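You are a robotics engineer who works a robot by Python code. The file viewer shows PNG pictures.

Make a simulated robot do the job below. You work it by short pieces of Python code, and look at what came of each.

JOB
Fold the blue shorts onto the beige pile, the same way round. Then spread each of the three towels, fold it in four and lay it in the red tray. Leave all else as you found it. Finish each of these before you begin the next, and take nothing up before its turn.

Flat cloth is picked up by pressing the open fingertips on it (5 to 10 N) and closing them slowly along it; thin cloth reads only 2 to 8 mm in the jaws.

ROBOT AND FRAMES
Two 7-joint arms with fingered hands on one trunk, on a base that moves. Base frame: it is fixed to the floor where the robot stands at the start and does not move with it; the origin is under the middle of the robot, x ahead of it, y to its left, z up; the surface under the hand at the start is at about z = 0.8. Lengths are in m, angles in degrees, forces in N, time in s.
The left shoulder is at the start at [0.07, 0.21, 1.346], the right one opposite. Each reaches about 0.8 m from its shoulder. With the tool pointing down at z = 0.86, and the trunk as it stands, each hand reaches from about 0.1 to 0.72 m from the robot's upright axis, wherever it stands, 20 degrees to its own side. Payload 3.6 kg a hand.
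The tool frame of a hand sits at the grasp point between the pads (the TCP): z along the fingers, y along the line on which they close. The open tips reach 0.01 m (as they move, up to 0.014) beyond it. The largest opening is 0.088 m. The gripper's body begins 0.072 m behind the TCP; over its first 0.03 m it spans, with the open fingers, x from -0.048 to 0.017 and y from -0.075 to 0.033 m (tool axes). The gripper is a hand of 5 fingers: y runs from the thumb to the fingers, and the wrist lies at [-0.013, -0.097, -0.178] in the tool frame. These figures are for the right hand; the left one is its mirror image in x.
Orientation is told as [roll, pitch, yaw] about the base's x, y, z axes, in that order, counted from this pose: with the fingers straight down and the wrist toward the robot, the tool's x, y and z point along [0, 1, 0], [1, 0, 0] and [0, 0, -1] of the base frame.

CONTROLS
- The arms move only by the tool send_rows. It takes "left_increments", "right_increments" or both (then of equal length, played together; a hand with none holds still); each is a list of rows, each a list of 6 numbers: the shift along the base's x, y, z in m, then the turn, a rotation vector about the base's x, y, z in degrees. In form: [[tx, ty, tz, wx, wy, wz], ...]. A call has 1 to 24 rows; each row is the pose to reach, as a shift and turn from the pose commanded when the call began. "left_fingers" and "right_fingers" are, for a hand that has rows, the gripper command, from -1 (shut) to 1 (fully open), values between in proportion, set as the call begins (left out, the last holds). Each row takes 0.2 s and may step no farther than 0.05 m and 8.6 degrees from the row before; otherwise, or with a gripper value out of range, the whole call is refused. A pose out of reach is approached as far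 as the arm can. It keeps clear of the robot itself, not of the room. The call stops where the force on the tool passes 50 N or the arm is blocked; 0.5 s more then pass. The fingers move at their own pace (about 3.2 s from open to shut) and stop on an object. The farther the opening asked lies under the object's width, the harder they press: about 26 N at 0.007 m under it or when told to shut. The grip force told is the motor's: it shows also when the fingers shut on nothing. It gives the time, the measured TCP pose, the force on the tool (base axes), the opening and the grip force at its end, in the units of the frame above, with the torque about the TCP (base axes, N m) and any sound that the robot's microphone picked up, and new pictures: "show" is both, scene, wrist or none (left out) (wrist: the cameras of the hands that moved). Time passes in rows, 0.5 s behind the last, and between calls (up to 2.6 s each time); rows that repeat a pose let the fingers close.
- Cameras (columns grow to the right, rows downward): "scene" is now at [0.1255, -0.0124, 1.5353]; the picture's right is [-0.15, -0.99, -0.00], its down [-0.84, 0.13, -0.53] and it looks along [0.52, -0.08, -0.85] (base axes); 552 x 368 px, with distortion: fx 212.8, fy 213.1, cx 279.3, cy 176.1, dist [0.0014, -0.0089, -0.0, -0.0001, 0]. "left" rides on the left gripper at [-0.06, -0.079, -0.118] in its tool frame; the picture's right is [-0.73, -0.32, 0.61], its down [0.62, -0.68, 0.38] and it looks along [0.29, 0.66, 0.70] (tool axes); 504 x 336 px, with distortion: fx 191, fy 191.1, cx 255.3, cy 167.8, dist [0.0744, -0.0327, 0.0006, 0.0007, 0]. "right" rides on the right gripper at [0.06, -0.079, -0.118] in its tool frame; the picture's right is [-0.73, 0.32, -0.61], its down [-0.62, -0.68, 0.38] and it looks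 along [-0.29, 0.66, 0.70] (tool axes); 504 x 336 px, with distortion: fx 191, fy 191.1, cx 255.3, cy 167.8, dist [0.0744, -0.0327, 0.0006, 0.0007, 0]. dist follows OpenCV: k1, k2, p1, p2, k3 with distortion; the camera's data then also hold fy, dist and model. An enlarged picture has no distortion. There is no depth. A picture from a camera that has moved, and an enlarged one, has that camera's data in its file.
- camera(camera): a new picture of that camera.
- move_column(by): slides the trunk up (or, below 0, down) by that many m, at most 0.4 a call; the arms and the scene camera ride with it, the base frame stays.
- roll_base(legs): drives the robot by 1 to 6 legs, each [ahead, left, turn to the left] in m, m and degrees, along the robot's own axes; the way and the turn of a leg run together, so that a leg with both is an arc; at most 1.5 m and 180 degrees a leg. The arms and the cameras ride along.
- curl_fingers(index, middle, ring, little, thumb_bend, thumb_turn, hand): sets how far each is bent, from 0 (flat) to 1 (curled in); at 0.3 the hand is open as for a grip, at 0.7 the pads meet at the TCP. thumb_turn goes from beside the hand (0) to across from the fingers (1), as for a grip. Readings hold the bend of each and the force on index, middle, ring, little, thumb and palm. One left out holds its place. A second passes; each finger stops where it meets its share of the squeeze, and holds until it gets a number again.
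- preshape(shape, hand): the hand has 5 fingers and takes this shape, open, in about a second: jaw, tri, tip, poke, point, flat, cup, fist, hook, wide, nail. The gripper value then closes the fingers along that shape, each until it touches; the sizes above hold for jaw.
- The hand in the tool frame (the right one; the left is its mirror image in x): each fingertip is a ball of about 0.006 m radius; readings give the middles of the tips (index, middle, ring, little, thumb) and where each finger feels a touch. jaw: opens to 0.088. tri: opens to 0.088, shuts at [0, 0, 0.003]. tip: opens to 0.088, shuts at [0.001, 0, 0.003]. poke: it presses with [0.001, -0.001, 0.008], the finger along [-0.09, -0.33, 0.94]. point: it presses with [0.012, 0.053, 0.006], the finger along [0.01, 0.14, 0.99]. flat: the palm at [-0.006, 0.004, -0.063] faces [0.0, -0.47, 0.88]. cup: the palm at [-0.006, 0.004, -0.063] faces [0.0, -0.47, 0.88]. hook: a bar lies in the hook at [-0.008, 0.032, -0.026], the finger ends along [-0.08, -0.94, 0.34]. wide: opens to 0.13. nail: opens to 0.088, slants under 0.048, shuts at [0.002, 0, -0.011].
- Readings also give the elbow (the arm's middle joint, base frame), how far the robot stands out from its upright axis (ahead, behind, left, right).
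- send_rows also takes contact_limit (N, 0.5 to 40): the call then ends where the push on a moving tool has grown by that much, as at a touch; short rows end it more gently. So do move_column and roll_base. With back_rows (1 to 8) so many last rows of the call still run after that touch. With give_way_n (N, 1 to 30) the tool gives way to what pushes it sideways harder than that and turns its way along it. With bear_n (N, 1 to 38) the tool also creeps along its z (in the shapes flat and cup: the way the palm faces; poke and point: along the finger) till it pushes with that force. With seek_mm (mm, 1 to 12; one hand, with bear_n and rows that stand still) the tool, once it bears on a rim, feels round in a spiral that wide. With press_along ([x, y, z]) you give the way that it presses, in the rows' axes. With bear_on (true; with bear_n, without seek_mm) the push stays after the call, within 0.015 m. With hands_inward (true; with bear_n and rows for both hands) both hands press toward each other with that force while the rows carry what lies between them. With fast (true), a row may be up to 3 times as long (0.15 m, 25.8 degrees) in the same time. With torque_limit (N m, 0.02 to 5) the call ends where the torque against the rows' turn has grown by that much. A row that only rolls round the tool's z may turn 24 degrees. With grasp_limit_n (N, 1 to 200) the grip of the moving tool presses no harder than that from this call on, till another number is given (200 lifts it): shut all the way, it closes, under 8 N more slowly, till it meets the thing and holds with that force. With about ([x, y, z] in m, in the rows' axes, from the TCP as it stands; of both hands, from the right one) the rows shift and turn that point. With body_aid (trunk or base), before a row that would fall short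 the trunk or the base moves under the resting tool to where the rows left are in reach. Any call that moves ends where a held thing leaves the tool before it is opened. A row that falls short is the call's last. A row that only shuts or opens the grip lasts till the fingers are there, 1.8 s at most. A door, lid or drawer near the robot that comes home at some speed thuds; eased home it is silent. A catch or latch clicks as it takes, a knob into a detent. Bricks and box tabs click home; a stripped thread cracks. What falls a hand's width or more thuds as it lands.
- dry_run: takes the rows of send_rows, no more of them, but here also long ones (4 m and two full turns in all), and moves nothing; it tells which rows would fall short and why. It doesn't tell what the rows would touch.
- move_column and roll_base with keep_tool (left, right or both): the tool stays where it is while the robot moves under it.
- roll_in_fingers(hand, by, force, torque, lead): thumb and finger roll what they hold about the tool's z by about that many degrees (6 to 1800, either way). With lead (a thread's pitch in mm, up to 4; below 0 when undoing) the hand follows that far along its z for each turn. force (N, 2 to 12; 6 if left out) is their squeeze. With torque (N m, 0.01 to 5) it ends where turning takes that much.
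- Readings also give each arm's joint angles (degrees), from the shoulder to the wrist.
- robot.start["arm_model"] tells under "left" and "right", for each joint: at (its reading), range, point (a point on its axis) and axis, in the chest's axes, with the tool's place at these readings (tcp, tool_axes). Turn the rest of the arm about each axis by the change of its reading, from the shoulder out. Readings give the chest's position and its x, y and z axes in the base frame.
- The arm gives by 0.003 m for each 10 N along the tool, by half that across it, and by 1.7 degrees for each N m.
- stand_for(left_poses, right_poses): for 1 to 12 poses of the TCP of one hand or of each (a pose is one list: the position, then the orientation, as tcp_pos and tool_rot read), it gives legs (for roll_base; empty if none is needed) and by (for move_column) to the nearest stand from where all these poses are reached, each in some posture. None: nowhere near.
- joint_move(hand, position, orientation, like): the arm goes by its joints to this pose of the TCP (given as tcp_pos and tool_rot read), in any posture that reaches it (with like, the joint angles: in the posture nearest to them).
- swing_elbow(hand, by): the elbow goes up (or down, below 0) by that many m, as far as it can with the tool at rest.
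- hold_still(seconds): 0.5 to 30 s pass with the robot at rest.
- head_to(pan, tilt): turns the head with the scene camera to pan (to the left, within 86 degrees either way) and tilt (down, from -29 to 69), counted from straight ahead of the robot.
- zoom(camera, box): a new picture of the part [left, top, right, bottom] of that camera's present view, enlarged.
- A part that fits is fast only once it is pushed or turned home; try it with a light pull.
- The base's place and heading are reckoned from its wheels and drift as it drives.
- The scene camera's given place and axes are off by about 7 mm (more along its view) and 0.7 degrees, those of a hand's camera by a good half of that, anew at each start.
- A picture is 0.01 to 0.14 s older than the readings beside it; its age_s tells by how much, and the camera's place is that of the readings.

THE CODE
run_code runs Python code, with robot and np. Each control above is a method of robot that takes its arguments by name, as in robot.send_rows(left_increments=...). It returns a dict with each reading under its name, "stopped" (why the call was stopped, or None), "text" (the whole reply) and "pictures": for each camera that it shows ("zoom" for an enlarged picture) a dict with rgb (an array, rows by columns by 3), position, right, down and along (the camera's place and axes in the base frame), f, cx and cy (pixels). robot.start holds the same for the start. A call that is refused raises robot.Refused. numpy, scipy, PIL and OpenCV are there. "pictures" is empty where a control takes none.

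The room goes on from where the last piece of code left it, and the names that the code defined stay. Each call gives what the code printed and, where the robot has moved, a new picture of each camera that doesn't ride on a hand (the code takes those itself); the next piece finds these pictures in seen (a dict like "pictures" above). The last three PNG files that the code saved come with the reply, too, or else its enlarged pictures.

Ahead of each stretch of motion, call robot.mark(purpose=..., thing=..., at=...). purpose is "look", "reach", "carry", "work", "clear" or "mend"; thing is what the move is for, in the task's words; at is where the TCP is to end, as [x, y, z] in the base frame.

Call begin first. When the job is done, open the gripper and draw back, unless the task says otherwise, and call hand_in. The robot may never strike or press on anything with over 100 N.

Request:
begin()

```text
The code runs in /workdir/runs/start0.
clock: 0.0
left_tcp_pos: [0.4924, 0.0879, 0.9614]
left_tool_rot: [0.1, 0.1, 0.0]
left_contact_force: [0.0, 0.0, 0.0]
left_wrist_torque: [0.0, 0.0, 0.0]
left_gripper_width: 0.0876
left_finger_force: 0.0
left_shape: jaw
left_bend: [0.3, 0.3, 0.3, 0.3, 0.3, 0.97]
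left_finger forces: [0.0, 0.0, 0.1, 0.1, 0.0, 0.1]
left_fingertips: [[-0.0047, 0.0494, 0.0011], [0.0088, 0.0499, 0.0027], [0.0228, 0.0502, 0.0], [0.0359, 0.0488, -0.0159], [0.0001, -0.0503, 0.0008]]
left_joint angles: [9.7, 6.2, -25.7, 108.1, -6.5, -80.9, 26.7]
left_elbow: [0.148, 0.231, 1.049]
right_tcp_pos: [0.4936, -0.2304, 0.981]
right_tool_rot: [0.2, 0.2, -0.1]
right_contact_force: [0.0, 0.0, 0.0]
right_wrist_torque: [0.0, 0.0, 0.0]
right_gripper_width: 0.0876
right_finger_force: 0.1
right_shape: jaw
right_bend: [0.3, 0.3, 0.3, 0.3, 0.3, 0.97]
right_finger forces: [0.0, 0.0, 0.0, 0.0, 0.0, 0.1]
right_fingertips: [[0.0054, 0.0488, 0.002], [-0.0084, 0.0497, 0.0033], [-0.0224, 0.0494, -0.0001], [-0.0358, 0.0476, -0.0158], [0.0, -0.0503, 0.001]]
right_joint angles: [22.9, 50.0, -42.5, 113.8, 24.5, -68.2, 49.7]
right_elbow: [0.172, -0.433, 1.159]
trunk travel left (down, up): [-0.882, 0.058]
robot x, y, heading: [-0.0023, 0.0041, -0.0]
stands out: [0.56, 0.27, 0.29, 0.51]
chest position: [0.0028, -0.0011, 1.3459]
chest axes: [[1.0, 0.0, -0.0021], [0.0, 1.0, 0.0008], [0.0021, -0.0008, 1.0]]
head pan, tilt: [-8.7, 58.1]
at 0 s; pictures: scene
```

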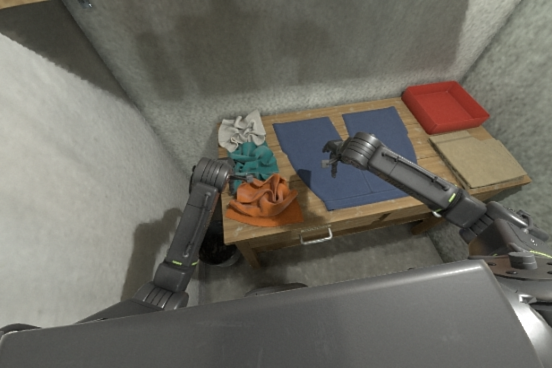

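```python
import numpy as np, cv2
from PIL import Image
s=robot.start
print(s.keys())
print({k:v for k,v in s['pictures']['scene'].items() if k!='rgb'})
print(s['arm_model'])
z=robot.zoom(camera='scene',box=[200,70,552,270])
print({k:(v if k!='rgb' else v.shape) for k,v in z['pictures']['zoom'].items()})
z2=robot.zoom(camera='scene',box=[400,70,552,210])
z3=robot.zoom(camera='scene',box=[200,100,350,250])
```

```text
dict_keys(['stopped', 'text', 'clock', 'left_tcp_pos', 'left_tool_rot', 'left_contact_force', 'left_wrist_torque', 'left_gripper_width', 'left_finger_force', 'left_shape', 'left_bend', 'left_finger forces', 'left_fingertips', 'left_joint angles', 'left_elbow', 'right_tcp_pos', 'right_tool_rot', 'right_contact_force', 'right_wrist_torque', 'right_gripper_width', 'right_finger_force', 'right_shape', 'right_bend', 'right_finger forces', 'right_fingertips', 'right_joint angles', 'right_elbow', 'trunk travel left (down, up)', 'robot x, y, heading', 'stands out', 'chest position', 'chest axes', 'head pan, tilt', 'pictures', 'arm_model'])
{'position': array([ 0.1255, -0.0124,  1.5353]), 'right': array([-1.514e-01, -9.885e-01, -5.000e-04]), 'down': array([-0.84  ,  0.1289, -0.527 ]), 'along': array([ 0.521 , -0.0793, -0.8499]), 'f': 212.8, 'cx': 279.3, 'cy': 176.1, 'fy': 213.1, 'dist': array([ 0.0014, -0.0089, -0.    , -0.0001,  0.    ]), 'model': 'radial', 'age_s': 0.023}
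{'left': {'at': [9.74, 6.25, -25.66, 108.07, -6.51, -80.87, 26.67], 'range': [[-66.0, 170.0], [-23.0, 147.0], [-147.0, 147.0], [2.0, 144.0], [-164.0, 164.0], [-81.0, 81.0], [-172.0, 172.0]], 'point': [[0.0672, 0.1435, 0.0002], [0.0672, 0.2114, 0.0001], [0.0828, 0.2214, -0.09], [0.1455, 0.232, -0.2972], [0.2327, 0.1899, -0.2854], [0.391, 0.1022, -0.2049], [0.4242, 0.1022, -0.2487]], 'axis': [[0.0, -1.0, 0.0008], [0.9852, 0.0001, 0.1712], [-0.1702, -0.108, 0.9795], [-0.4098, -0.8962, -0.17], [-0.7992, 0.4426, -0.4067], [-0.3574, -0.8939, -0.2706], [-0.604, 0.0002, 0.797]], 'slides': [False, False, False, False, False, False, False], 'tcp': [0.4884, 0.0895, -0.3824], 'tool_axes': [[-0.0003, 1.0, -0.0005], [1.0, 0.0003, 0.0028], [0.0028, -0.0005, -1.0]]}, 'right': {'at': [22.94, 50.03, -42.49, 113.81, 24.5, -68.18, 49.65], 'range': [[-66.0, 170.0], [-23.0, 147.0], [-147.0, 147.0], [2.0, 144.0], [-164.0, 164.0], [-81.0, 81.0], [-172.0, 172.0]], 'point': [[0.0672, -0.1412, 0.0004], [0.0672, -0.2092, 0.0005], [0.0903, -0.2797, -0.0539], [0.17, -0.4318, -0.1861], [0.2527, -0.3813, -0.1979], [0.3923, -0.2414, -0.1847], [0.4255, -0.2414, -0.2285]], 'axis': [[0.0, -1.0, 0.0008], [-0.9201, -0.0003, -0.3918], [0.2517, -0.7669, -0.5904], [0.4001, -0.473, 0.785], [0.7046, 0.7064, 0.0666], [0.6071, -0.6488, 0.4589], [0.603, 0.0, -0.7977]], 'slides': [False, False, False, False, False, False, False], 'tcp': [0.4894, -0.2287, -0.3623], 'tool_axes': [[0.0014, 1.0, 0.001], [1.0, -0.0014, 0.0015], [0.0015, 0.001, -1.0]]}}
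{'position': array([ 0.1255, -0.0124,  1.5353]), 'right': array([-1.514e-01, -9.885e-01, -5.000e-04]), 'down': array([-0.84  ,  0.1289, -0.527 ]), 'along': array([ 0.521 , -0.0793, -0.8499]), 'f': 324.8, 'cx': 121.0, 'cy': 195.9, 'age_s': 0.023, 'rgb': (372, 552, 3)}
at 0 s; pictures: 002_zoom.png, 003_zoom.png, 004_zoom.png
```

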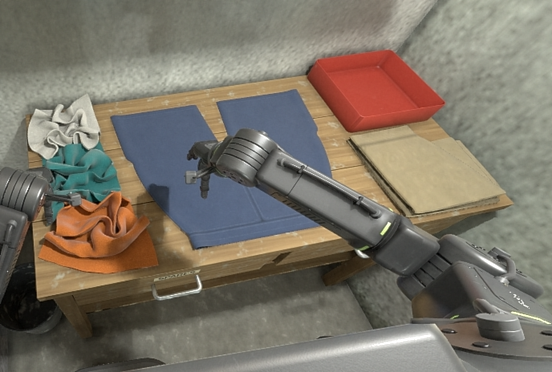

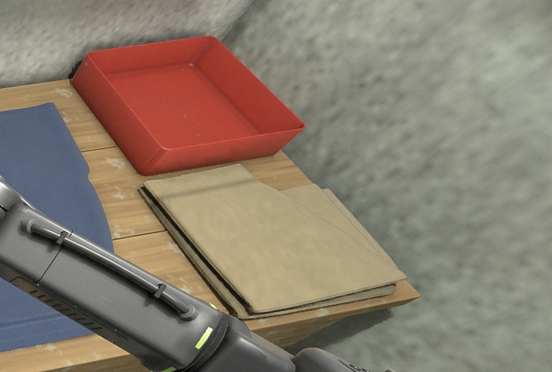

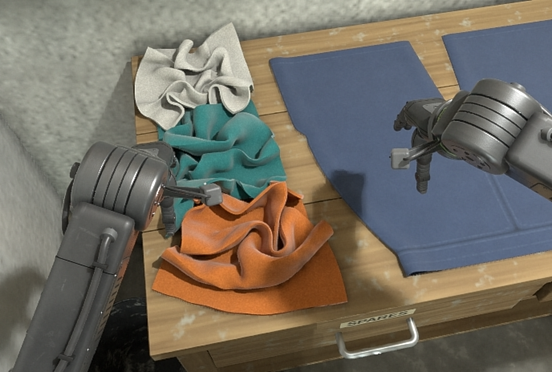

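```python
def K(p):
    return np.array([[p['f'],0,p['cx']],[0,p.get('fy',p['f']),p['cy']],[0,0,1.]])
def Rm(p): return np.array([p['right'],p['down'],p['along']],float)
def Dd(p): return np.array(p.get('dist',[0,0,0,0,0]),float)
def proj(p,P):
    P=np.asarray(P,float).reshape(-1,3)
    c=(P-np.array(p['position']))@Rm(p).T
    x=c[:,0]/c[:,2]; y=c[:,1]/c[:,2]
    k1,k2,p1,p2,k3=Dd(p); r2=x*x+y*y
    f=1+k1*r2+k2*r2*r2+k3*r2**3
    xd=x*f+2*p1*x*y+p2*(r2+2*x*x); yd=y*f+p1*(r2+2*y*y)+2*p2*x*y
    uv=np.stack([xd*p['f']+p['cx'],yd*p.get('fy',p['f'])+p['cy']],1)
    uv[(c[:,2]<=0.01)|((r2>3.0)&(abs(k1)>0.01))]=-1e4
    return uv
def ray(p,u,v):
    n=cv2.undistortPoints(np.array([[[u,v]]],float),K(p),Dd(p))[0,0]
    d=Rm(p).T@np.array([n[0],n[1],1]); return d/np.linalg.norm(d)
def hit(p,u,v,z=0.8):
    d=ray(p,u,v); o=np.array(p['position']); return o+d*(z-o[2])/d[2]
def tri(obs):
    A=np.zeros((3,3));b=np.zeros(3)
    for p,u,v in obs:
        d=ray(p,u,v);M=np.eye(3)-np.outer(d,d);A+=M;b+=M@np.array(p['position'])
    return np.linalg.solve(A,b)
from PIL import ImageDraw
def top(ps,xr,yr,z=0.8,res=0.001,name='top.png',grid=0.05,marks=[]):
    if isinstance(ps,dict): ps=[ps]
    xs=np.arange(xr[1],xr[0],-res); ys=np.arange(yr[1],yr[0],-res)
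    X,Y=np.meshgrid(xs,ys,indexing='ij')
    P=np.stack([X,Y,np.full_like(X,z)],-1).reshape(-1,3)
    out=np.zeros(X.shape+(3,),np.uint8)
    for p in ps:
        uv=proj(p,P).reshape(X.shape+(2,)).astype(np.float32)
        im=cv2.remap(np.ascontiguousarray(p['rgb']),uv[...,0],uv[...,1],cv2.INTER_CUBIC)
        h,w=p['rgb'].shape[:2]
        m=(uv[...,0]>=0)&(uv[...,0]<=w-1)&(uv[...,1]>=0)&(uv[...,1]<=h-1)
        out[m]=im[m]
    raw=out.copy()
    I=Image.fromarray(out); d=ImageDraw.Draw(I,'RGBA')
    if grid:
        for x in np.arange(np.ceil(xr[0]/grid)*grid,xr[1],grid):
            r=(xr[1]-x)/res; d.line([(0,r),(I.width,r)],fill=(255,255,255,50)); d.text((2,r-10),'%.2f'%x,fill=(255,255,0,255))
        for y in np.arange(np.ceil(yr[0]/grid)*grid,yr[1],grid):
            c=(yr[1]-y)/res; d.line([(c,0),(c,I.height)],fill=(255,255,255,50)); d.text((c+2,2),'%.2f'%y,fill=(255,255,0,255))
    for m in marks:
        c=(yr[1]-m[1])/res; r=(xr[1]-m[0])/res; d.ellipse([c-3,r-3,c+3,r+3],outline=(255,0,255,255))
    if name: I.save(name)
    return raw
def Z(box,cam='scene'): return robot.zoom(camera=cam,box=[int(b) for b in box])['pictures']['zoom']
zs=[s['pictures']['scene']]+[Z(b) for b in ([200,90,320,180],[200,160,320,260],[300,90,420,170],[300,160,420,240],[390,70,510,150],[410,120,540,210])]
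S0=zs
top(zs,(0.3,1.0),(-1.05,0.3),res=0.001)
print(hit(zs[0],224,245),hit(zs[0],530,181),hit(zs[0],219,121))
```

```text
[0.33362836 0.14561517 0.8       ] [ 0.39817574 -1.08670629  0.8       ] [0.93043423 0.16016019 0.8       ]
at 0 s; pictures: top.png
```

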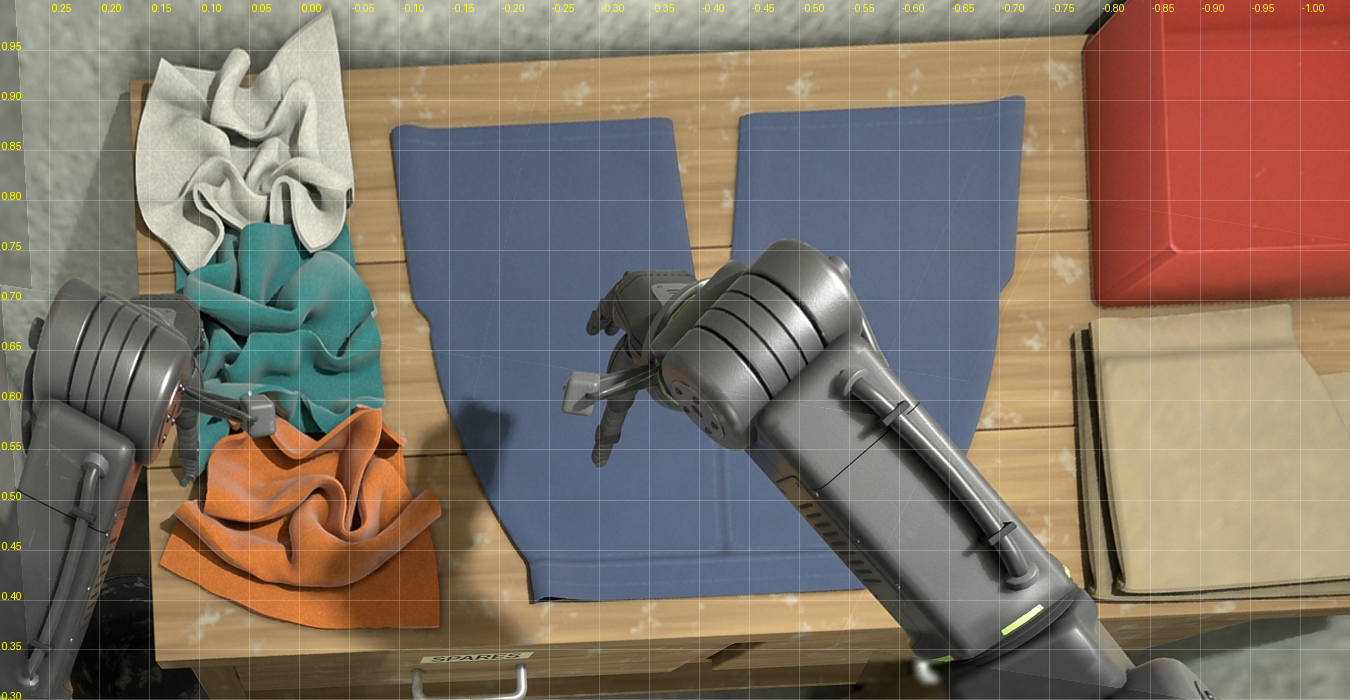

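```python
a=Z([425,122,535,196]); Image.fromarray(a['rgb']).resize((1104,int(1104*a['rgb'].shape[0]/a['rgb'].shape[1])),Image.BICUBIC).save('a.png')
zs2=[s['pictures']['scene']]+[Z(b) for b in ([390,70,500,150],[425,122,535,196])]
top(zs2,(0.3,1.1),(-1.25,-0.65),z=0.82,res=0.0008,name='b.png')
c=robot.camera(camera='right')['pictures']['right']; Image.fromarray(c['rgb']).resize((1008,672),Image.BICUBIC).save('c.png')
```

```text
at 0 s; pictures: a.png, b.png, c.png
```

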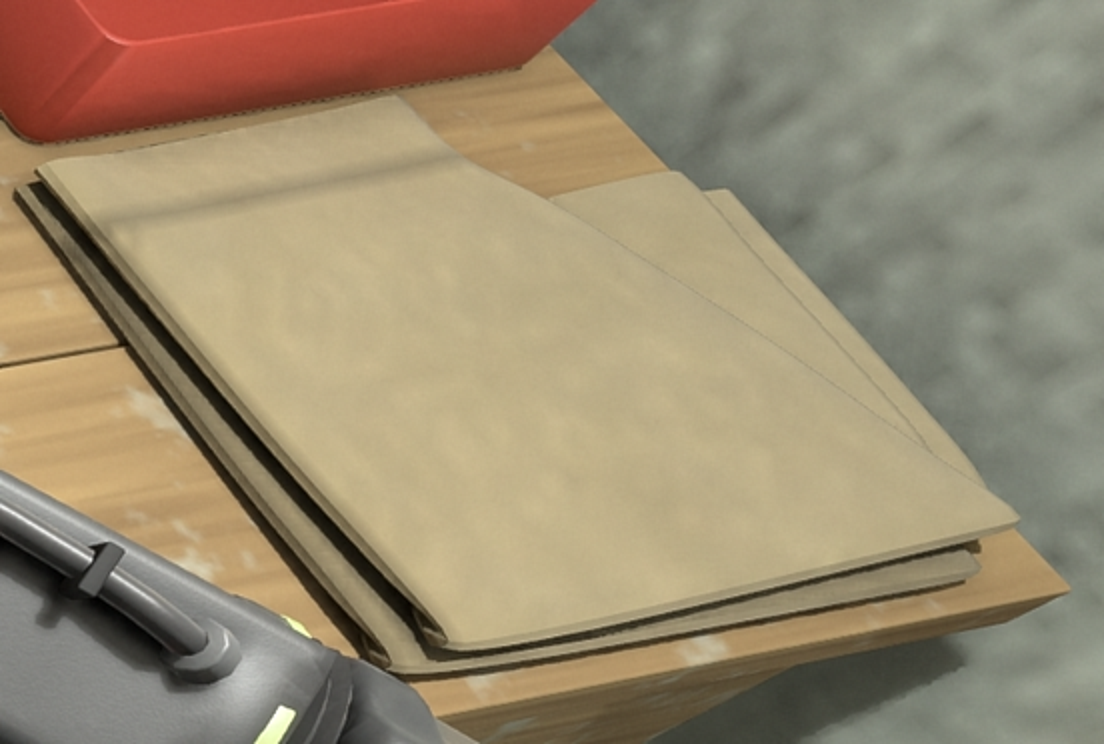

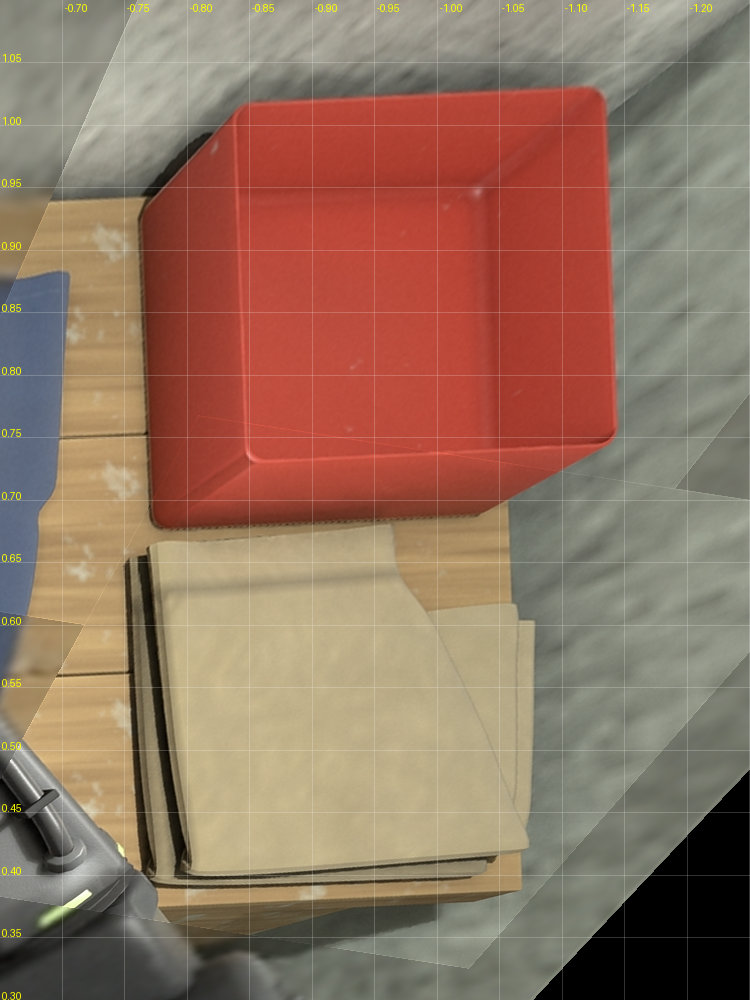

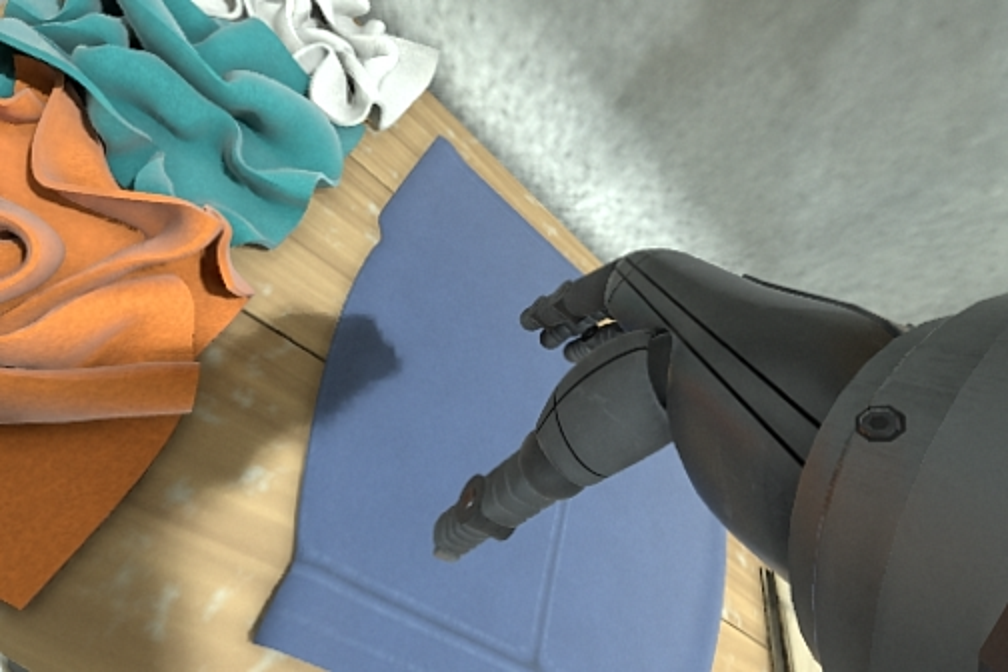

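```python
a=Z([170,190,400,340]); Image.fromarray(a['rgb']).resize((1104,int(1104*a['rgb'].shape[0]/a['rgb'].shape[1])),Image.BICUBIC).save('a.png')
Image.fromarray(s['pictures']['scene']['rgb']).resize((1380,920),Image.BICUBIC).save('b.png')
c=robot.camera(camera='left')['pictures']['left']; Image.fromarray(c['rgb']).resize((1008,672),Image.BICUBIC).save('c.png')
L0=c; R0=robot.camera(camera='right')['pictures']['right']
print(s['text'])
print([m for m in dir(robot) if not m.startswith('_')])
```

```text
clock: 0.0
left_tcp_pos: [0.4924, 0.0879, 0.9614]
left_tool_rot: [0.1, 0.1, 0.0]
left_contact_force: [0.0, 0.0, 0.0]
left_wrist_torque: [0.0, 0.0, 0.0]
left_gripper_width: 0.0876
left_finger_force: 0.0
left_shape: jaw
left_bend: [0.3, 0.3, 0.3, 0.3, 0.3, 0.97]
left_finger forces: [0.0, 0.0, 0.1, 0.1, 0.0, 0.1]
left_fingertips: [[-0.0047, 0.0494, 0.0011], [0.0088, 0.0499, 0.0027], [0.0228, 0.0502, 0.0], [0.0359, 0.0488, -0.0159], [0.0001, -0.0503, 0.0008]]
left_joint angles: [9.7, 6.2, -25.7, 108.1, -6.5, -80.9, 26.7]
left_elbow: [0.148, 0.231, 1.049]
right_tcp_pos: [0.4936, -0.2304, 0.981]
right_tool_rot: [0.2, 0.2, -0.1]
right_contact_force: [0.0, 0.0, 0.0]
right_wrist_torque: [0.0, 0.0, 0.0]
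right_gripper_width: 0.0876
right_finger_force: 0.1
right_shape: jaw
right_bend: [0.3, 0.3, 0.3, 0.3, 0.3, 0.97]
right_finger forces: [0.0, 0.0, 0.0, 0.0, 0.0, 0.1]
right_fingertips: [[0.0054, 0.0488, 0.002], [-0.0084, 0.0497, 0.0033], [-0.0224, 0.0494, -0.0001], [-0.0358, 0.0476, -0.0158], [0.0, -0.0503, 0.001]]
right_joint angles: [22.9, 50.0, -42.5, 113.8, 24.5, -68.2, 49.7]
right_elbow: [0.172, -0.433, 1.159]
trunk travel left (down, up): [-0.882, 0.058]
robot x, y, heading: [-0.0023, 0.0041, -0.0]
stands out: [0.56, 0.27, 0.29, 0.51]
chest position: [0.0028, -0.0011, 1.3459]
chest axes: [[1.0, 0.0, -0.0021], [0.0, 1.0, 0.0008], [0.0021, -0.0008, 1.0]]
head pan, tilt: [-8.7, 58.1]
['Refused', 'start']
at 0 s; pictures: a.png, b.png, c.png
```

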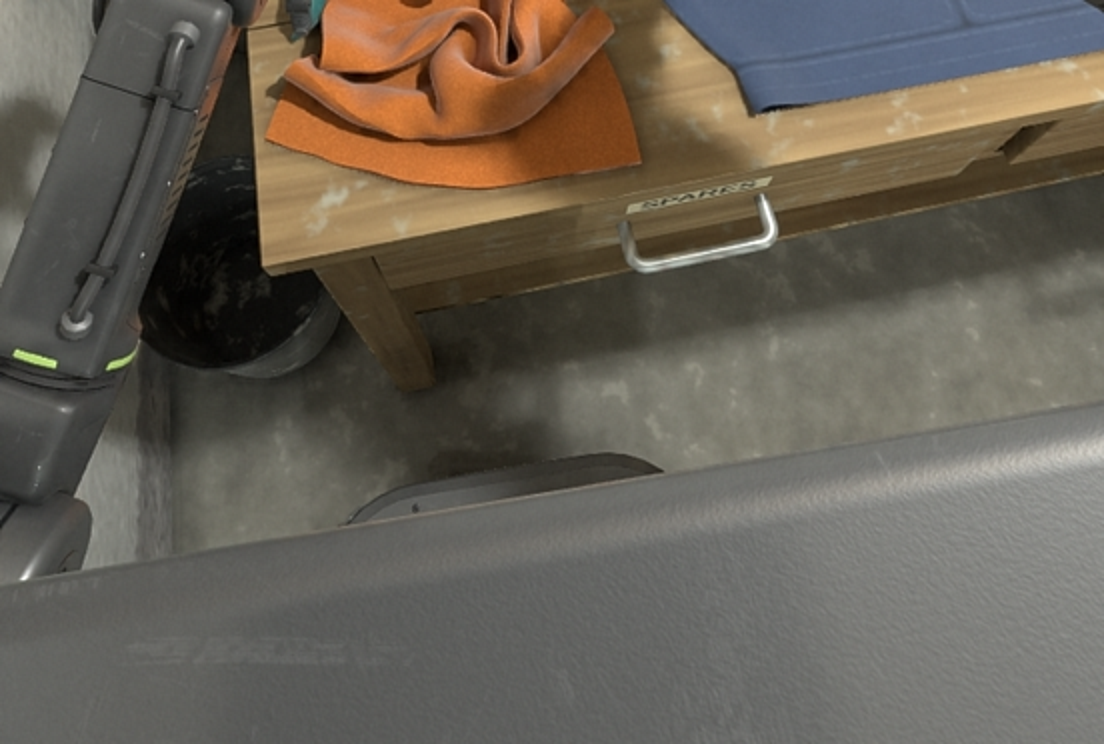

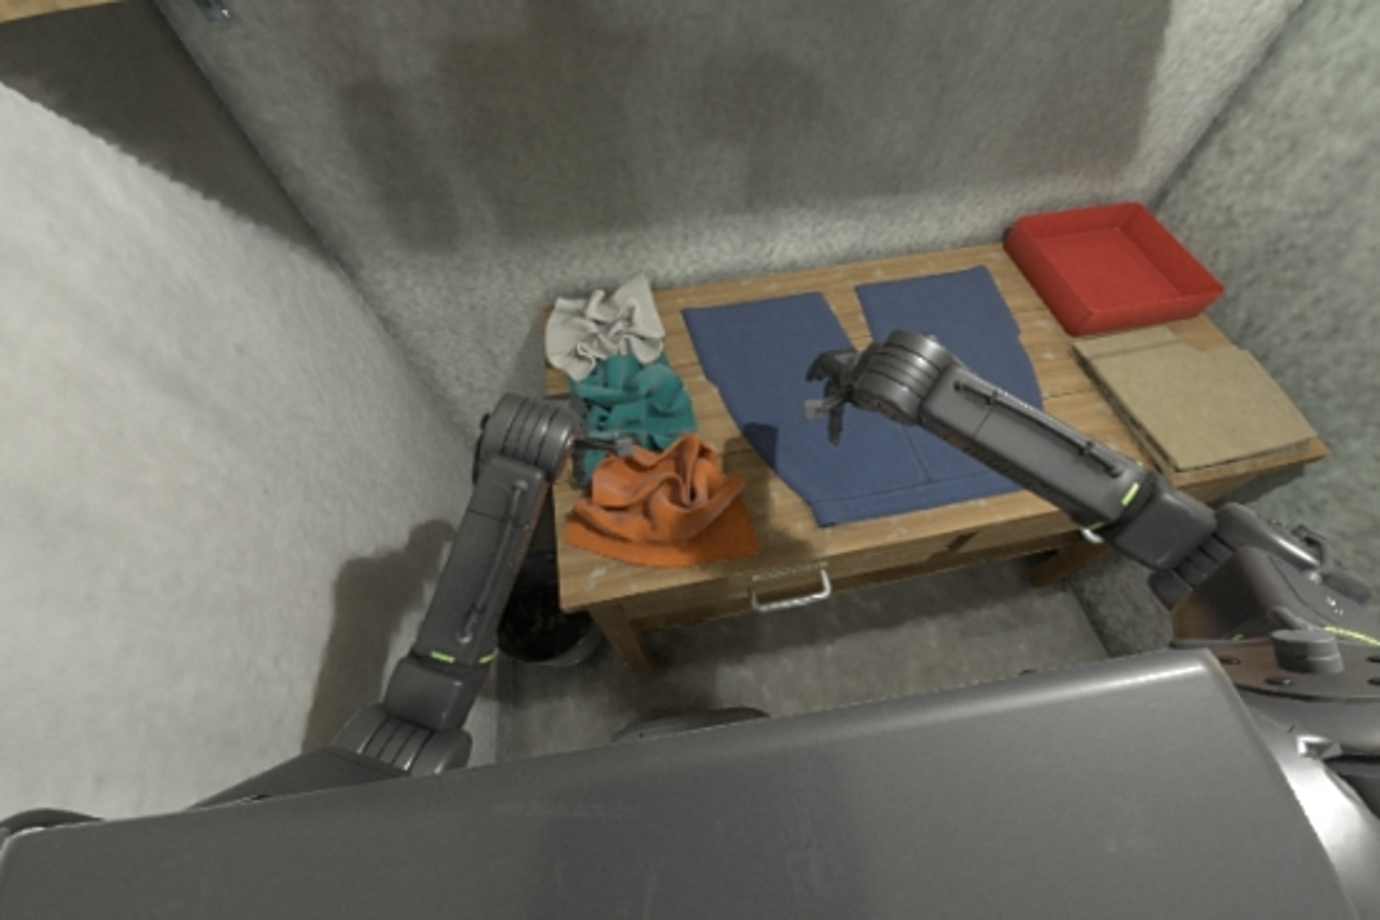

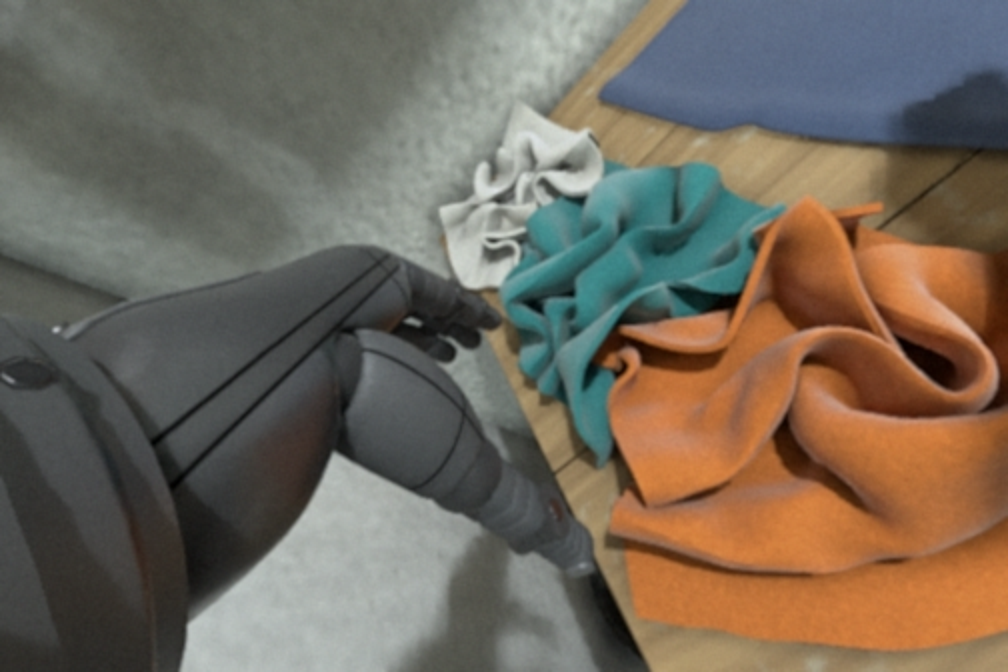

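```python
P=s['pictures']['scene']
print('left wall floor',hit(P,498/2.5,750/2.5,0),hit(P,500/2.5,690/2.5,0))
print('right wall floor',hit(P,1105/2.5,648/2.5,0),hit(P,1075/2.5,590/2.5,0))
print('legs',hit(P,640/2.5,672/2.5,0),hit(P,1035/2.5,585/2.5,0))
for zz in (0.1,0.2,0.3): print('base',hit(P,700/2.5,712/2.5,zz),hit(P,625/2.5,735/2.5,zz),hit(P,1030/2.5,672/2.5,zz))
# hem corner of the shorts
print(tri([(P,683/2.5,309/2.5),(R0,441/2,136/2),(L0,599/2,97/2)]))
print(tri([(P,820/2.5,527/2.5),(R0,253/2,641/2)]))
print(tri([(P,759/2.5,556/2.5),(R0,23/2,609/2)]))
print('handle',hit(P,760/2.5,610/2.5,0.72),hit(P,828/2.5,598/2.5,0.72))
# corner of the room
for uv in ((1160,190),(1290,20),(330,250),(160,5)):
    d=ray(P,uv[0]/2.5,uv[1]/2.5); print(uv,d/d[0])
r=robot.dry_run(left_increments=[[0.3,0,-0.15,0,0,0]]); print(r['text']); print(r.keys())
r=robot.stand_for(right_poses=[[0.85,-0.14,0.81,0,0,0],[0.87,-0.68,0.82,0,0,0]],left_poses=[[0.45,-0.26,0.81,0,0,0],[0.46,-0.58,0.82,0,0,0]]); print(r)
```

```text
left wall floor [0.24368196 0.47647726 0.        ] [0.38224598 0.47706331 0.        ]
right wall floor [ 0.23575264 -1.15699757  0.        ] [ 0.39735869 -1.15721983  0.        ]
legs [0.37042421 0.10852691 0.        ] [ 0.42904457 -1.04906176  0.        ]
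base [ 0.24342582 -0.03396822  0.1       ] [0.22218671 0.14877009 0.1       ] [ 0.20538153 -0.86428798  0.1       ]
base [ 0.23520971 -0.03246552  0.2       ] [0.21545037 0.13754107 0.2       ] [ 0.19981603 -0.80493537  0.2       ]
base [ 0.2269936  -0.03096283  0.3       ] [0.20871403 0.12631206 0.3       ] [ 0.19425054 -0.74558276  0.3       ]
[ 0.87559291 -0.09316422  0.80121707]
[ 0.39891861 -0.23419416  0.80355926]
[ 0.37350196 -0.13783027  0.79251393]
handle [ 0.31435752 -0.13493068  0.72      ] [ 0.31620946 -0.24112085  0.72      ]
(1160, 190) [ 1.         -1.27821118 -0.76439225]
(1290, 20) [ 1.         -1.28041659 -0.40777   ]
(330, 250) [ 1.          0.60464757 -0.71319747]
(160, 5) [ 1.          0.60673489 -0.29481908]
left hand would fall short: row 1 (row 1: the arm is stretched; short by 0.129 m and 0.0 degrees; no clear posture reaches the last pose from here; it does with the base 0.1 m ahead and 0.0 to the left and the trunk moved by -0.3; with body_aid the robot looks for a place from which the rows are in reach)
left fingertips at the last pose, as now bent (base frame): [[0.84, 0.084, 0.81], [0.841, 0.098, 0.809], [0.841, 0.112, 0.812], [0.839, 0.125, 0.828], [0.741, 0.089, 0.811]]
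dict_keys(['stopped', 'text', 'left hand would fall short', 'left fingertips at the last pose, as now bent (base frame)', 'pictures'])
{'stopped': None, 'text': 'legs: None\nby: None', 'legs': None, 'by': None, 'pictures': {}}
at 0 s; pictures: scene
```

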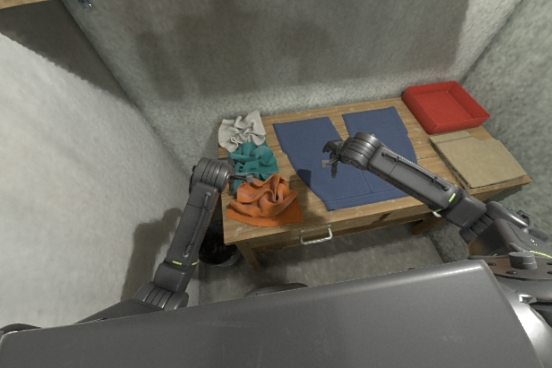

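```python
from scipy.spatial.transform import Rotation as Ro, Slerp
from scipy.optimize import least_squares
AM=s['arm_model']
RD=np.array([[0,1,0],[1,0,0],[0,0,-1.]]).T
def rot(rpy): return Ro.from_euler('xyz',rpy,degrees=True).as_matrix()@RD
def rpy_of(R): return Ro.from_matrix(R@RD.T).as_euler('xyz',degrees=True)
def rod(a,t):
    a=np.asarray(a,float);a=a/np.linalg.norm(a);Kx=np.array([[0,-a[2],a[1]],[a[2],0,-a[0]],[-a[1],a[0],0]])
    return np.eye(3)+np.sin(t)*Kx+(1-np.cos(t))*Kx@Kx
def fk(h,q):
    m=AM[h];R=np.eye(3);t=np.zeros(3);pts=[]
    for i in range(7):
        p=np.array(m['point'][i]);pts.append(R@p+t)
        Ri=rod(m['axis'][i],np.radians(q[i]-m['at'][i]))
        t=R@(p-Ri@p)+t;R=R@Ri
    return R@np.array(m['tcp'])+t,R@np.array(m['tool_axes']).T,np.array(pts)
def chest(b): # b=(x,y,heading,chest z)
    return np.array([b[0]+0.004,b[1]-0.004,b[3]]),rod([0,0,1],np.radians(b[2]))
def ik(h,b,p,R,q0=None,w=0.0004):
    c,C=chest(b);pl=C.T@(np.array(p)-c);Rl=C.T@R
    rg=np.array(AM[h]['range']);lo=rg[:,0]+2;hi=rg[:,1]-2
    if q0 is None:q0=[30,25,-30,80,10,-50,30]
    q0=np.clip(q0,lo+.1,hi-.1)
    def f(q):
        a,B,_=fk(h,q)
        return np.r_[(a-pl)*10,Ro.from_matrix(B@Rl.T).as_rotvec()*2,(q-q0)*w]
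    r=least_squares(f,q0,bounds=(lo,hi),max_nfev=60)
    a,B,pts=fk(h,r.x)
    return r.x,np.linalg.norm(a-pl),np.degrees(np.linalg.norm(Ro.from_matrix(B@Rl.T).as_rotvec())),pts@C.T+c
def chk(h,b,poses,q0=None):
    q=q0
    for p,o in poses:
        R=rot(o) if np.ndim(o)==1 else o
        q,e,ea,pts=ik(h,b,p,R,q)
        print(h,np.round(p,3),np.round(rpy_of(R)),'err %.3f %.1f'%(e,ea),'q',np.round(q).astype(int),'elb',np.round(pts[3],2),'wr',np.round(pts[5],2))
    return q
np.set_printoptions(suppress=True,linewidth=200,precision=4)
for cz in (1.25,1.15):
  print(cz)
  b=(0.14,-0.30,0,cz)
  chk('left',b,[((0.835,-0.125,0.81),(0,0,0)),((0.835,-0.125,0.81),(0,0,-30)),((0.835,-0.13,0.81),Ro.from_euler('y',-25,degrees=True).as_matrix()@rot((0,0,-70)))])
  chk('right',b,[((0.435,-0.27,0.81),(0,0,0)),((0.435,-0.27,0.81),(0,0,45)),((0.435,-0.27,0.81),(0,0,80))])
  b=(0.15,-0.58,0,cz)
  chk('left',b,[((0.86,-0.68,0.82),(0,0,0)),((0.86,-0.68,0.82),(0,0,-30)),((0.86,-0.68,0.82),Ro.from_euler('y',-25,degrees=True).as_matrix()@rot((0,0,-70)))])
  chk('right',b,[((0.45,-0.58,0.81),(0,0,0)),((0.45,-0.58,0.81),(0,0,45)),((0.45,-0.58,0.81),(0,0,80))])
```

```text
1.25
left [ 0.835 -0.125  0.81 ] [0. 0. 0.] err 0.000 0.0 q [ 49   7 -31  34  18 -43  16] elb [ 0.46 -0.07  1.07] wr [ 0.74 -0.11  0.99]
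left [ 0.835 -0.125  0.81 ] [  0.   0. -30.] err 0.004 0.8 q [ 59   4 -15  12  44 -40 -48] elb [ 0.49 -0.08  1.11] wr [ 0.75 -0.07  0.99]
left [ 0.835 -0.13   0.81 ] [ 24.  -8. -72.] err 0.003 0.6 q [  56    6   -3   12   62  -47 -116] elb [ 0.48 -0.06  1.1 ] wr [ 0.74 -0.04  0.96]
right [ 0.435 -0.27   0.81 ] [0. 0. 0.] err 0.000 0.0 q [-14   3 -53 115 -37 -79  49] elb [ 0.15 -0.51  0.95] wr [ 0.34 -0.28  0.99]
right [ 0.435 -0.27   0.81 ] [ 0.  0. 45.] err 0.000 0.0 q [  2  22 -59 120   2 -66  19] elb [ 0.24 -0.6   0.96] wr [ 0.38 -0.35  0.99]
right [ 0.435 -0.27   0.81 ] [ 0.  0. 80.] err 0.000 0.0 q [ 17  28 -64 115  36 -60 -14] elb [ 0.31 -0.63  0.98] wr [ 0.43 -0.37  0.99]
left [ 0.86 -0.68  0.82] [0. 0. 0.] err 0.049 7.6 q [ 59 -21 -53  11   6 -34  52] elb [ 0.47 -0.5   1.12] wr [ 0.71 -0.63  1.01]
left [ 0.86 -0.68  0.82] [  0.   0. -30.] err 0.048 7.2 q [ 59 -18 -43  11  30 -27  -2] elb [ 0.48 -0.49  1.12] wr [ 0.72 -0.6   1.  ]
left [ 0.86 -0.68  0.82] [ 24.  -8. -72.] err 0.039 4.6 q [ 57 -17 -32  11  62 -22 -86] elb [ 0.48 -0.48  1.11] wr [ 0.72 -0.57  0.98]
right [ 0.45 -0.58  0.81] [0. 0. 0.] err 0.000 0.0 q [-13   8 -51 119 -33 -79  49] elb [ 0.17 -0.82  0.95] wr [ 0.35 -0.59  0.99]
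right [ 0.45 -0.58  0.81] [ 0.  0. 45.] err 0.000 0.0 q [  2  27 -57 122   5 -64  20] elb [ 0.25 -0.91  0.97] wr [ 0.39 -0.66  0.99]
right [ 0.45 -0.58  0.81] [ 0.  0. 80.] err 0.000 0.0 q [ 17  33 -64 117  40 -57 -16] elb [ 0.32 -0.94  1.  ] wr [ 0.45 -0.68  0.99]
1.15
left [ 0.835 -0.125  0.81 ] [0. 0. 0.] err 0.000 0.0 q [ 49  13 -31  58  20 -63  20] elb [ 0.46 -0.04  0.97] wr [ 0.74 -0.11  0.99]
left [ 0.835 -0.125  0.81 ] [  0.   0. -30.] err 0.000 0.0 q [ 53  14 -27  48  44 -60 -24] elb [ 0.47 -0.03  0.99] wr [ 0.76 -0.07  0.99]
left [ 0.835 -0.13   0.81 ] [ 24.  -8. -72.] err 0.000 0.0 q [ 47  17 -23  51  64 -57 -82] elb [ 0.45 -0.02  0.97] wr [ 0.74 -0.03  0.96]
right [ 0.435 -0.27   0.81 ] [0. 0. 0.] err 0.000 0.0 q [-30 -18 -46 129 -49 -79  20] elb [ 0.09 -0.4   0.89] wr [ 0.34 -0.28  0.99]
right [ 0.435 -0.27   0.81 ] [ 0.  0. 45.] err 0.005 2.7 q [-31 -21 -31 135 -12 -79 -37] elb [ 0.09 -0.39  0.9 ] wr [ 0.36 -0.35  0.98]
right [ 0.435 -0.27   0.81 ] [ 0.  0. 80.] err 0.000 0.0 q [ 19  25 -56 129  39 -79  -9] elb [ 0.32 -0.62  0.88] wr [ 0.43 -0.37  0.99]
left [ 0.86 -0.68  0.82] [0. 0. 0.] err 0.023 4.6 q [ 71 -21 -75  13  37 -45  49] elb [ 0.49 -0.51  1.07] wr [ 0.73 -0.65  1.  ]
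left [ 0.86 -0.68  0.82] [  0.   0. -30.] err 0.021 4.2 q [ 71 -18 -62  11  54 -37  -1] elb [ 0.49 -0.49  1.07] wr [ 0.75 -0.61  1.  ]
left [ 0.86 -0.68  0.82] [ 24.  -8. -72.] err 0.007 1.2 q [ 67 -16 -49  12  71 -32 -73] elb [ 0.5  -0.48  1.06] wr [ 0.76 -0.58  0.97]
right [ 0.45 -0.58  0.81] [0. 0. 0.] err 0.000 0.0 q [-30 -16 -41 133 -45 -79  16] elb [ 0.1  -0.69  0.89] wr [ 0.35 -0.59  0.99]
right [ 0.45 -0.58  0.81] [ 0.  0. 45.] err 0.007 4.0 q [-32 -21 -26 138  -7 -79 -42] elb [ 0.09 -0.67  0.9 ] wr [ 0.37 -0.65  0.98]
right [ 0.45 -0.58  0.81] [ 0.  0. 80.] err 0.000 0.0 q [ 16  29 -50 131  43 -79 -13] elb [ 0.32 -0.92  0.89] wr [ 0.45 -0.68  0.99]
at 0 s; pictures: none, as the robot has not moved
```

```python
def Rx(a): return rod([1,0,0],np.radians(a))
def Ry(a): return rod([0,1,0],np.radians(a))
def Rz(a): return rod([0,0,1],np.radians(a))
def segd(a,b,c,d):
    t=np.linspace(0,1,15)[:,None]
    A=a+(b-a)*t;B=c+(d-c)*t
    return np.linalg.norm(A[:,None]-B[None],axis=2).min()
def caps(h,pts,p,R):
    sx=1 if h=='right' else -1
    p=np.array(p)
    cam=p+R@np.array([0.06*sx,-0.079,-0.118]); palm=p+R@np.array([-0.013*sx,-0.015,-0.075])
    return [(pts[1],pts[3],0.06),(pts[3],pts[5],0.05),(pts[5],palm,0.05),(palm,p,0.035),(cam,cam,0.022)]
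def both(b,pl,Rl,pr,Rr,ql=None,qr=None):
    ql,el,al,PL=ik('left',b,pl,Rl,ql);qr,er,ar,PR=ik('right',b,pr,Rr,qr)
    d=min(segd(a[0],a[1],c[0],c[1])-a[2]-c[2] for a in caps('left',PL,pl,Rl) for c in caps('right',PR,pr,Rr))
    print('L %.3f %.1f'%(el,al),np.round(ql).astype(int),np.round(PL[3],2),'| R %.3f %.1f'%(er,ar),np.round(qr).astype(int),np.round(PR[3],2),'clear %.3f'%d)
    return ql,qr
for cz in (1.24,1.2):
  for b in ((0.11,-0.25,-25,cz),(0.11,-0.22,-20,cz)):
    print(b)
    both(b,(0.84,-0.135,0.81),rot((0,0,-60)),(0.425,-0.275,0.81),rot((0,0,60)))
    both(b,(0.84,-0.135,0.81),Ry(-12)@rot((0,0,-70)),(0.425,-0.275,0.81),rot((0,0,75)))
    both(b,(0.84,-0.26,1.0),Ry(-25)@rot((0,0,-60)),(0.43,-0.30,0.9),rot((0,0,60)))
  for b in ((0.13,-0.52,-25,cz),(0.13,-0.55,-25,cz)):
    print(b)
    both(b,(0.85,-0.56,1.0),Ry(-25)@rot((0,0,-60)),(0.44,-0.55,0.9),rot((0,0,60)))
    both(b,(0.86,-0.69,0.83),Ry(-30)@rot((0,0,-60)),(0.44,-0.60,0.82),rot((0,0,60)))
```

```text
(0.11, -0.25, -25, 1.24)
L 0.000 0.1 [ 47  28  -3  26  57 -62 -73] [ 0.52 -0.05  1.08] | R 0.000 0.0 [ 26  15 -73 106  36 -62 -11] [ 0.19 -0.58  0.97] clear 0.213
L 0.000 0.0 [ 38  30  -3  40  64 -59 -83] [ 0.5  -0.03  1.05] | R 0.000 0.0 [ 28  14 -71 101  49 -65 -30] [ 0.2  -0.58  0.98] clear 0.204
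L 0.000 0.0 [ 42  42 -30  84  50 -53 -23] [0.51 0.01 1.08] | R 0.000 0.0 [ 32  18 -67 118  43 -74  -6] [ 0.21 -0.61  0.99] clear 0.226
(0.11, -0.22, -20, 1.24)
L 0.004 1.0 [ 57  19  -3  12  51 -56 -76] [ 0.53 -0.05  1.11] | R 0.000 0.0 [ 24  24 -69 111  38 -60 -10] [ 0.19 -0.58  0.98] clear 0.238
L 0.000 0.1 [ 47  21  -7  30  59 -56 -85] [ 0.5  -0.03  1.07] | R 0.000 0.0 [ 26  23 -67 107  51 -63 -30] [ 0.21 -0.58  0.98] clear 0.219
L 0.000 0.0 [ 49  30 -36  77  45 -53 -24] [0.51 0.01 1.08] | R 0.000 0.0 [ 30  27 -62 124  46 -73  -6] [ 0.21 -0.61  1.  ] clear 0.231
(0.13, -0.52, -25, 1.24)
L 0.000 0.0 [ 44  40 -33  85  46 -54 -18] [ 0.53 -0.27  1.08] | R 0.000 0.0 [ 32  15 -69 119  40 -75  -3] [ 0.24 -0.86  0.99] clear 0.200
L 0.000 0.0 [ 51  14 -57  40  30 -18  -8] [ 0.53 -0.42  1.06] | R 0.000 0.0 [ 26  24 -69 111  43 -62 -15] [ 0.19 -0.89  0.98] clear 0.148
(0.13, -0.55, -25, 1.24)
L 0.000 0.0 [ 41  43 -31  87  49 -53 -21] [ 0.53 -0.28  1.08] | R 0.000 0.0 [ 32  11 -72 117  37 -76   0] [ 0.25 -0.87  0.98] clear 0.187
L 0.000 0.0 [ 49  20 -58  48  30 -19  -6] [ 0.53 -0.41  1.06] | R 0.000 0.0 [ 26  20 -71 110  39 -62 -12] [ 0.2  -0.9   0.98] clear 0.149
(0.11, -0.25, -25, 1.2)
L 0.000 0.0 [ 43  32  -7  41  60 -67 -62] [ 0.51 -0.03  1.03] | R 0.000 0.0 [ 28  15 -71 112  37 -68  -7] [ 0.2  -0.59  0.94] clear 0.199
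L 0.000 0.0 [ 36  34  -6  51  65 -63 -74] [ 0.49 -0.01  1.01] | R 0.000 0.0 [ 30  14 -70 107  50 -70 -26] [ 0.22 -0.58  0.94] clear 0.201
L 0.000 0.0 [ 45  42 -28  86  50 -59 -23] [0.52 0.01 1.05] | R 0.000 0.0 [ 37  17 -66 122  47 -79  -1] [ 0.23 -0.61  0.97] clear 0.208
(0.11, -0.22, -20, 1.2)
L 0.000 0.1 [ 52  22 -10  31  54 -64 -64] [ 0.52 -0.03  1.05] | R 0.000 0.0 [ 27  24 -67 117  39 -66  -7] [ 0.2  -0.59  0.95] clear 0.215
L 0.000 0.0 [ 44  25 -12  44  61 -61 -74] [ 0.49 -0.    1.02] | R 0.000 0.0 [ 29  23 -66 113  52 -68 -25] [ 0.22 -0.59  0.95] clear 0.214
L 0.000 0.0 [ 52  30 -34  79  46 -59 -24] [0.51 0.   1.05] | R 0.000 0.0 [ 34  26 -60 128  49 -78  -2] [ 0.23 -0.61  0.97] clear 0.222
(0.13, -0.52, -25, 1.2)
L 0.000 0.0 [ 47  39 -31  87  46 -59 -18] [ 0.54 -0.28  1.05] | R 0.000 0.0 [ 38  15 -70 123  44 -79   3] [ 0.26 -0.87  0.97] clear 0.181
L 0.000 0.0 [ 50  17 -51  51  28 -27  -9] [ 0.53 -0.4   1.02] | R 0.000 0.0 [ 28  24 -67 117  44 -68 -12] [ 0.2  -0.9   0.95] clear 0.144
(0.13, -0.55, -25, 1.2)
L 0.000 0.0 [ 44  43 -28  89  50 -59 -21] [ 0.53 -0.29  1.05] | R 0.000 0.0 [ 39  10 -73 121  42 -79   7] [ 0.28 -0.88  0.97] clear 0.167
L 0.000 0.0 [ 48  23 -51  57  29 -28  -8] [ 0.53 -0.4   1.02] | R 0.000 0.0 [ 29  19 -69 116  40 -69  -8] [ 0.21 -0.91  0.94] clear 0.144
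at 0 s; pictures: none, as the robot has not moved
```

```python
ST=dict(s)
def upd(r,show=True):
    global ST
    for k,v in r.items():
        if k not in('pictures',): ST[k]=v
    if show: brief(r)
    return r
def brief(r):
    o='t=%s stop=%s'%(r.get('clock'),r.get('stopped'))
    for h in('left','right'):
        if h+'_tcp_pos' in r:
            o+='\n %s p%s r%s F%s w%.4f ff%s el%s q%s'%(h[0].upper(),r[h+'_tcp_pos'],r[h+'_tool_rot'],r[h+'_contact_force'],r[h+'_gripper_width'],r.get(h+'_finger forces'),r.get(h+'_elbow'),[int(round(a)) for a in r.get(h+'_joint angles',[])])
    known=set(s.keys())
    ex={k:v for k,v in r.items() if k not in known}
    if ex:o+='\n extra %s'%ex
    print(o)
def leg_to(x,y,hd):
    x0,y0,h0=ST['robot x, y, heading'];th=np.radians(hd-h0)
    d=Rz(-h0)[:2,:2]@np.array([x-x0,y-y0])
    if abs(th)>1e-4:
        V=np.array([[np.sin(th),-(1-np.cos(th))],[1-np.cos(th),np.sin(th)]])/th
        d=np.linalg.solve(V,d)
    return [float(d[0]),float(d[1]),float(hd-h0)]
def drive(x,y,hd,**k):
    r=upd(robot.roll_base(legs=[leg_to(x,y,hd)],**k));print(' base',r['robot x, y, heading'],r['stands out'],r['chest position']);return r
robot.mark(purpose='reach',thing='blue shorts',at=[0.59,-0.35,0.96])
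r=drive(0.11,-0.25,-25)
print(r['text'])
```

```text
t=2.4 stop=None
 L p[0.5984, -0.3926, 0.9611] r[0.2, 0.2, -25.1] F[0.0, -0.4, 0.0] w0.0876 ff[0.0, 0.0, 0.1, 0.0, 0.0, 0.0] el[0.347, -0.116, 1.049] q[10, 6, -26, 108, -6, -81, 27]
 R p[0.4643, -0.681, 0.9803] r[0.3, 0.3, -25.2] F[0.3, 0.3, 0.3] w0.0876 ff[0.1, 0.0, 0.1, 0.0, 0.1, 0.0] el[0.088, -0.727, 1.159] q[23, 50, -42, 114, 25, -68, 50]
 base [0.1141, -0.2623, -24.9] [0.56, 0.27, 0.29, 0.51] [0.1173, -0.2655, 1.3459]
clock: 2.4
left_tcp_pos: [0.5984, -0.3926, 0.9611]
left_tool_rot: [0.2, 0.2, -25.1]
left_contact_force: [0.0, -0.4, 0.0]
left_wrist_torque: [0.03, 0.01, 0.03]
left_gripper_width: 0.0876
left_finger_force: 0.0
left_shape: jaw
left_bend: [0.3, 0.3, 0.3, 0.3, 0.3, 0.97]
left_finger forces: [0.0, 0.0, 0.1, 0.0, 0.0, 0.0]
left_fingertips: [[-0.0047, 0.0494, 0.0011], [0.0088, 0.0499, 0.0027], [0.0228, 0.0502, 0.0], [0.0359, 0.0488, -0.0159], [0.0001, -0.0503, 0.0008]]
left_joint angles: [9.8, 6.2, -25.7, 108.0, -6.5, -80.9, 26.7]
left_elbow: [0.347, -0.116, 1.049]
right_tcp_pos: [0.4643, -0.681, 0.9803]
right_tool_rot: [0.3, 0.3, -25.2]
right_contact_force: [0.3, 0.3, 0.3]
right_wrist_torque: [-0.04, 0.07, -0.01]
right_gripper_width: 0.0876
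right_finger_force: 0.1
right_shape: jaw
right_bend: [0.3, 0.3, 0.3, 0.3, 0.3, 0.97]
right_finger forces: [0.1, 0.0, 0.1, 0.0, 0.1, 0.0]
right_fingertips: [[0.0054, 0.0488, 0.002], [-0.0084, 0.0497, 0.0033], [-0.0224, 0.0494, -0.0001], [-0.0358, 0.0476, -0.0158], [0.0, -0.0503, 0.001]]
right_joint angles: [23.0, 50.0, -42.5, 113.7, 24.6, -68.1, 49.6]
right_elbow: [0.088, -0.727, 1.159]
trunk travel left (down, up): [-0.882, 0.058]
robot x, y, heading: [0.1141, -0.2623, -24.9]
stands out: [0.56, 0.27, 0.29, 0.51]
chest position: [0.1173, -0.2655, 1.3459]
chest axes: [[0.9055, -0.4244, -0.0028], [0.4244, 0.9055, 0.0018], [0.0017, -0.0028, 1.0]]
head pan, tilt: [-8.7, 58.1]
at 2 s; pictures: scene
```

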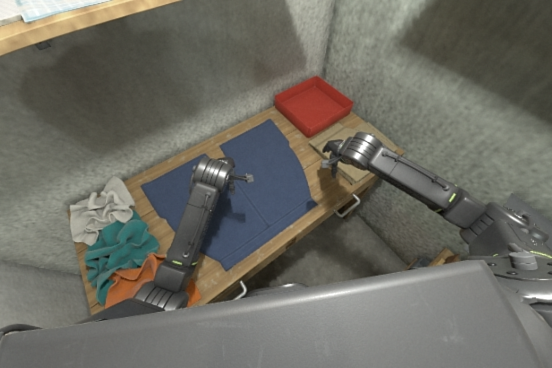

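```python
def snap(boxes=None):
    p=robot.camera(camera='scene')['pictures']['scene'];return p
def box_for(p,xr,yr,z=0.8,pad=3):
    uv=proj(p,[[x,y,z] for x in xr for y in yr]);
    return [max(0,uv[:,0].min()-pad),max(0,uv[:,1].min()-pad),min(552,uv[:,0].max()+pad),min(368,uv[:,1].max()+pad)]
def survey(xr,yr,z=0.8,res=0.001,name='top.png',n=(2,2),**k):
    p=snap();ps=[p]
    xs=np.linspace(xr[0],xr[1],n[0]+1);ys=np.linspace(yr[0],yr[1],n[1]+1)
    for i in range(n[0]):
        for j in range(n[1]):
            b=box_for(p,xs[i:i+2],ys[j:j+2],z)
            if b[2]-b[0]>10 and b[3]-b[1]>10: ps.append(Z(b))
    raw=top(ps,xr,yr,z,res,name,**k)
    return ps,raw
def big(p,name,w=1104):
    im=Image.fromarray(p['rgb']);im.resize((w,int(w*im.height/im.width)),Image.BICUBIC).save(name)
S1,raw=survey((0.3,1.0),(-1.15,0.2),n=(2,4))
a=Z([370,200,500,290]);big(a,'a.png',828)
P1=S1[0]
big(P1,'b.png',1380)
```

```text
at 2 s; pictures: top.png, a.png, b.png
```

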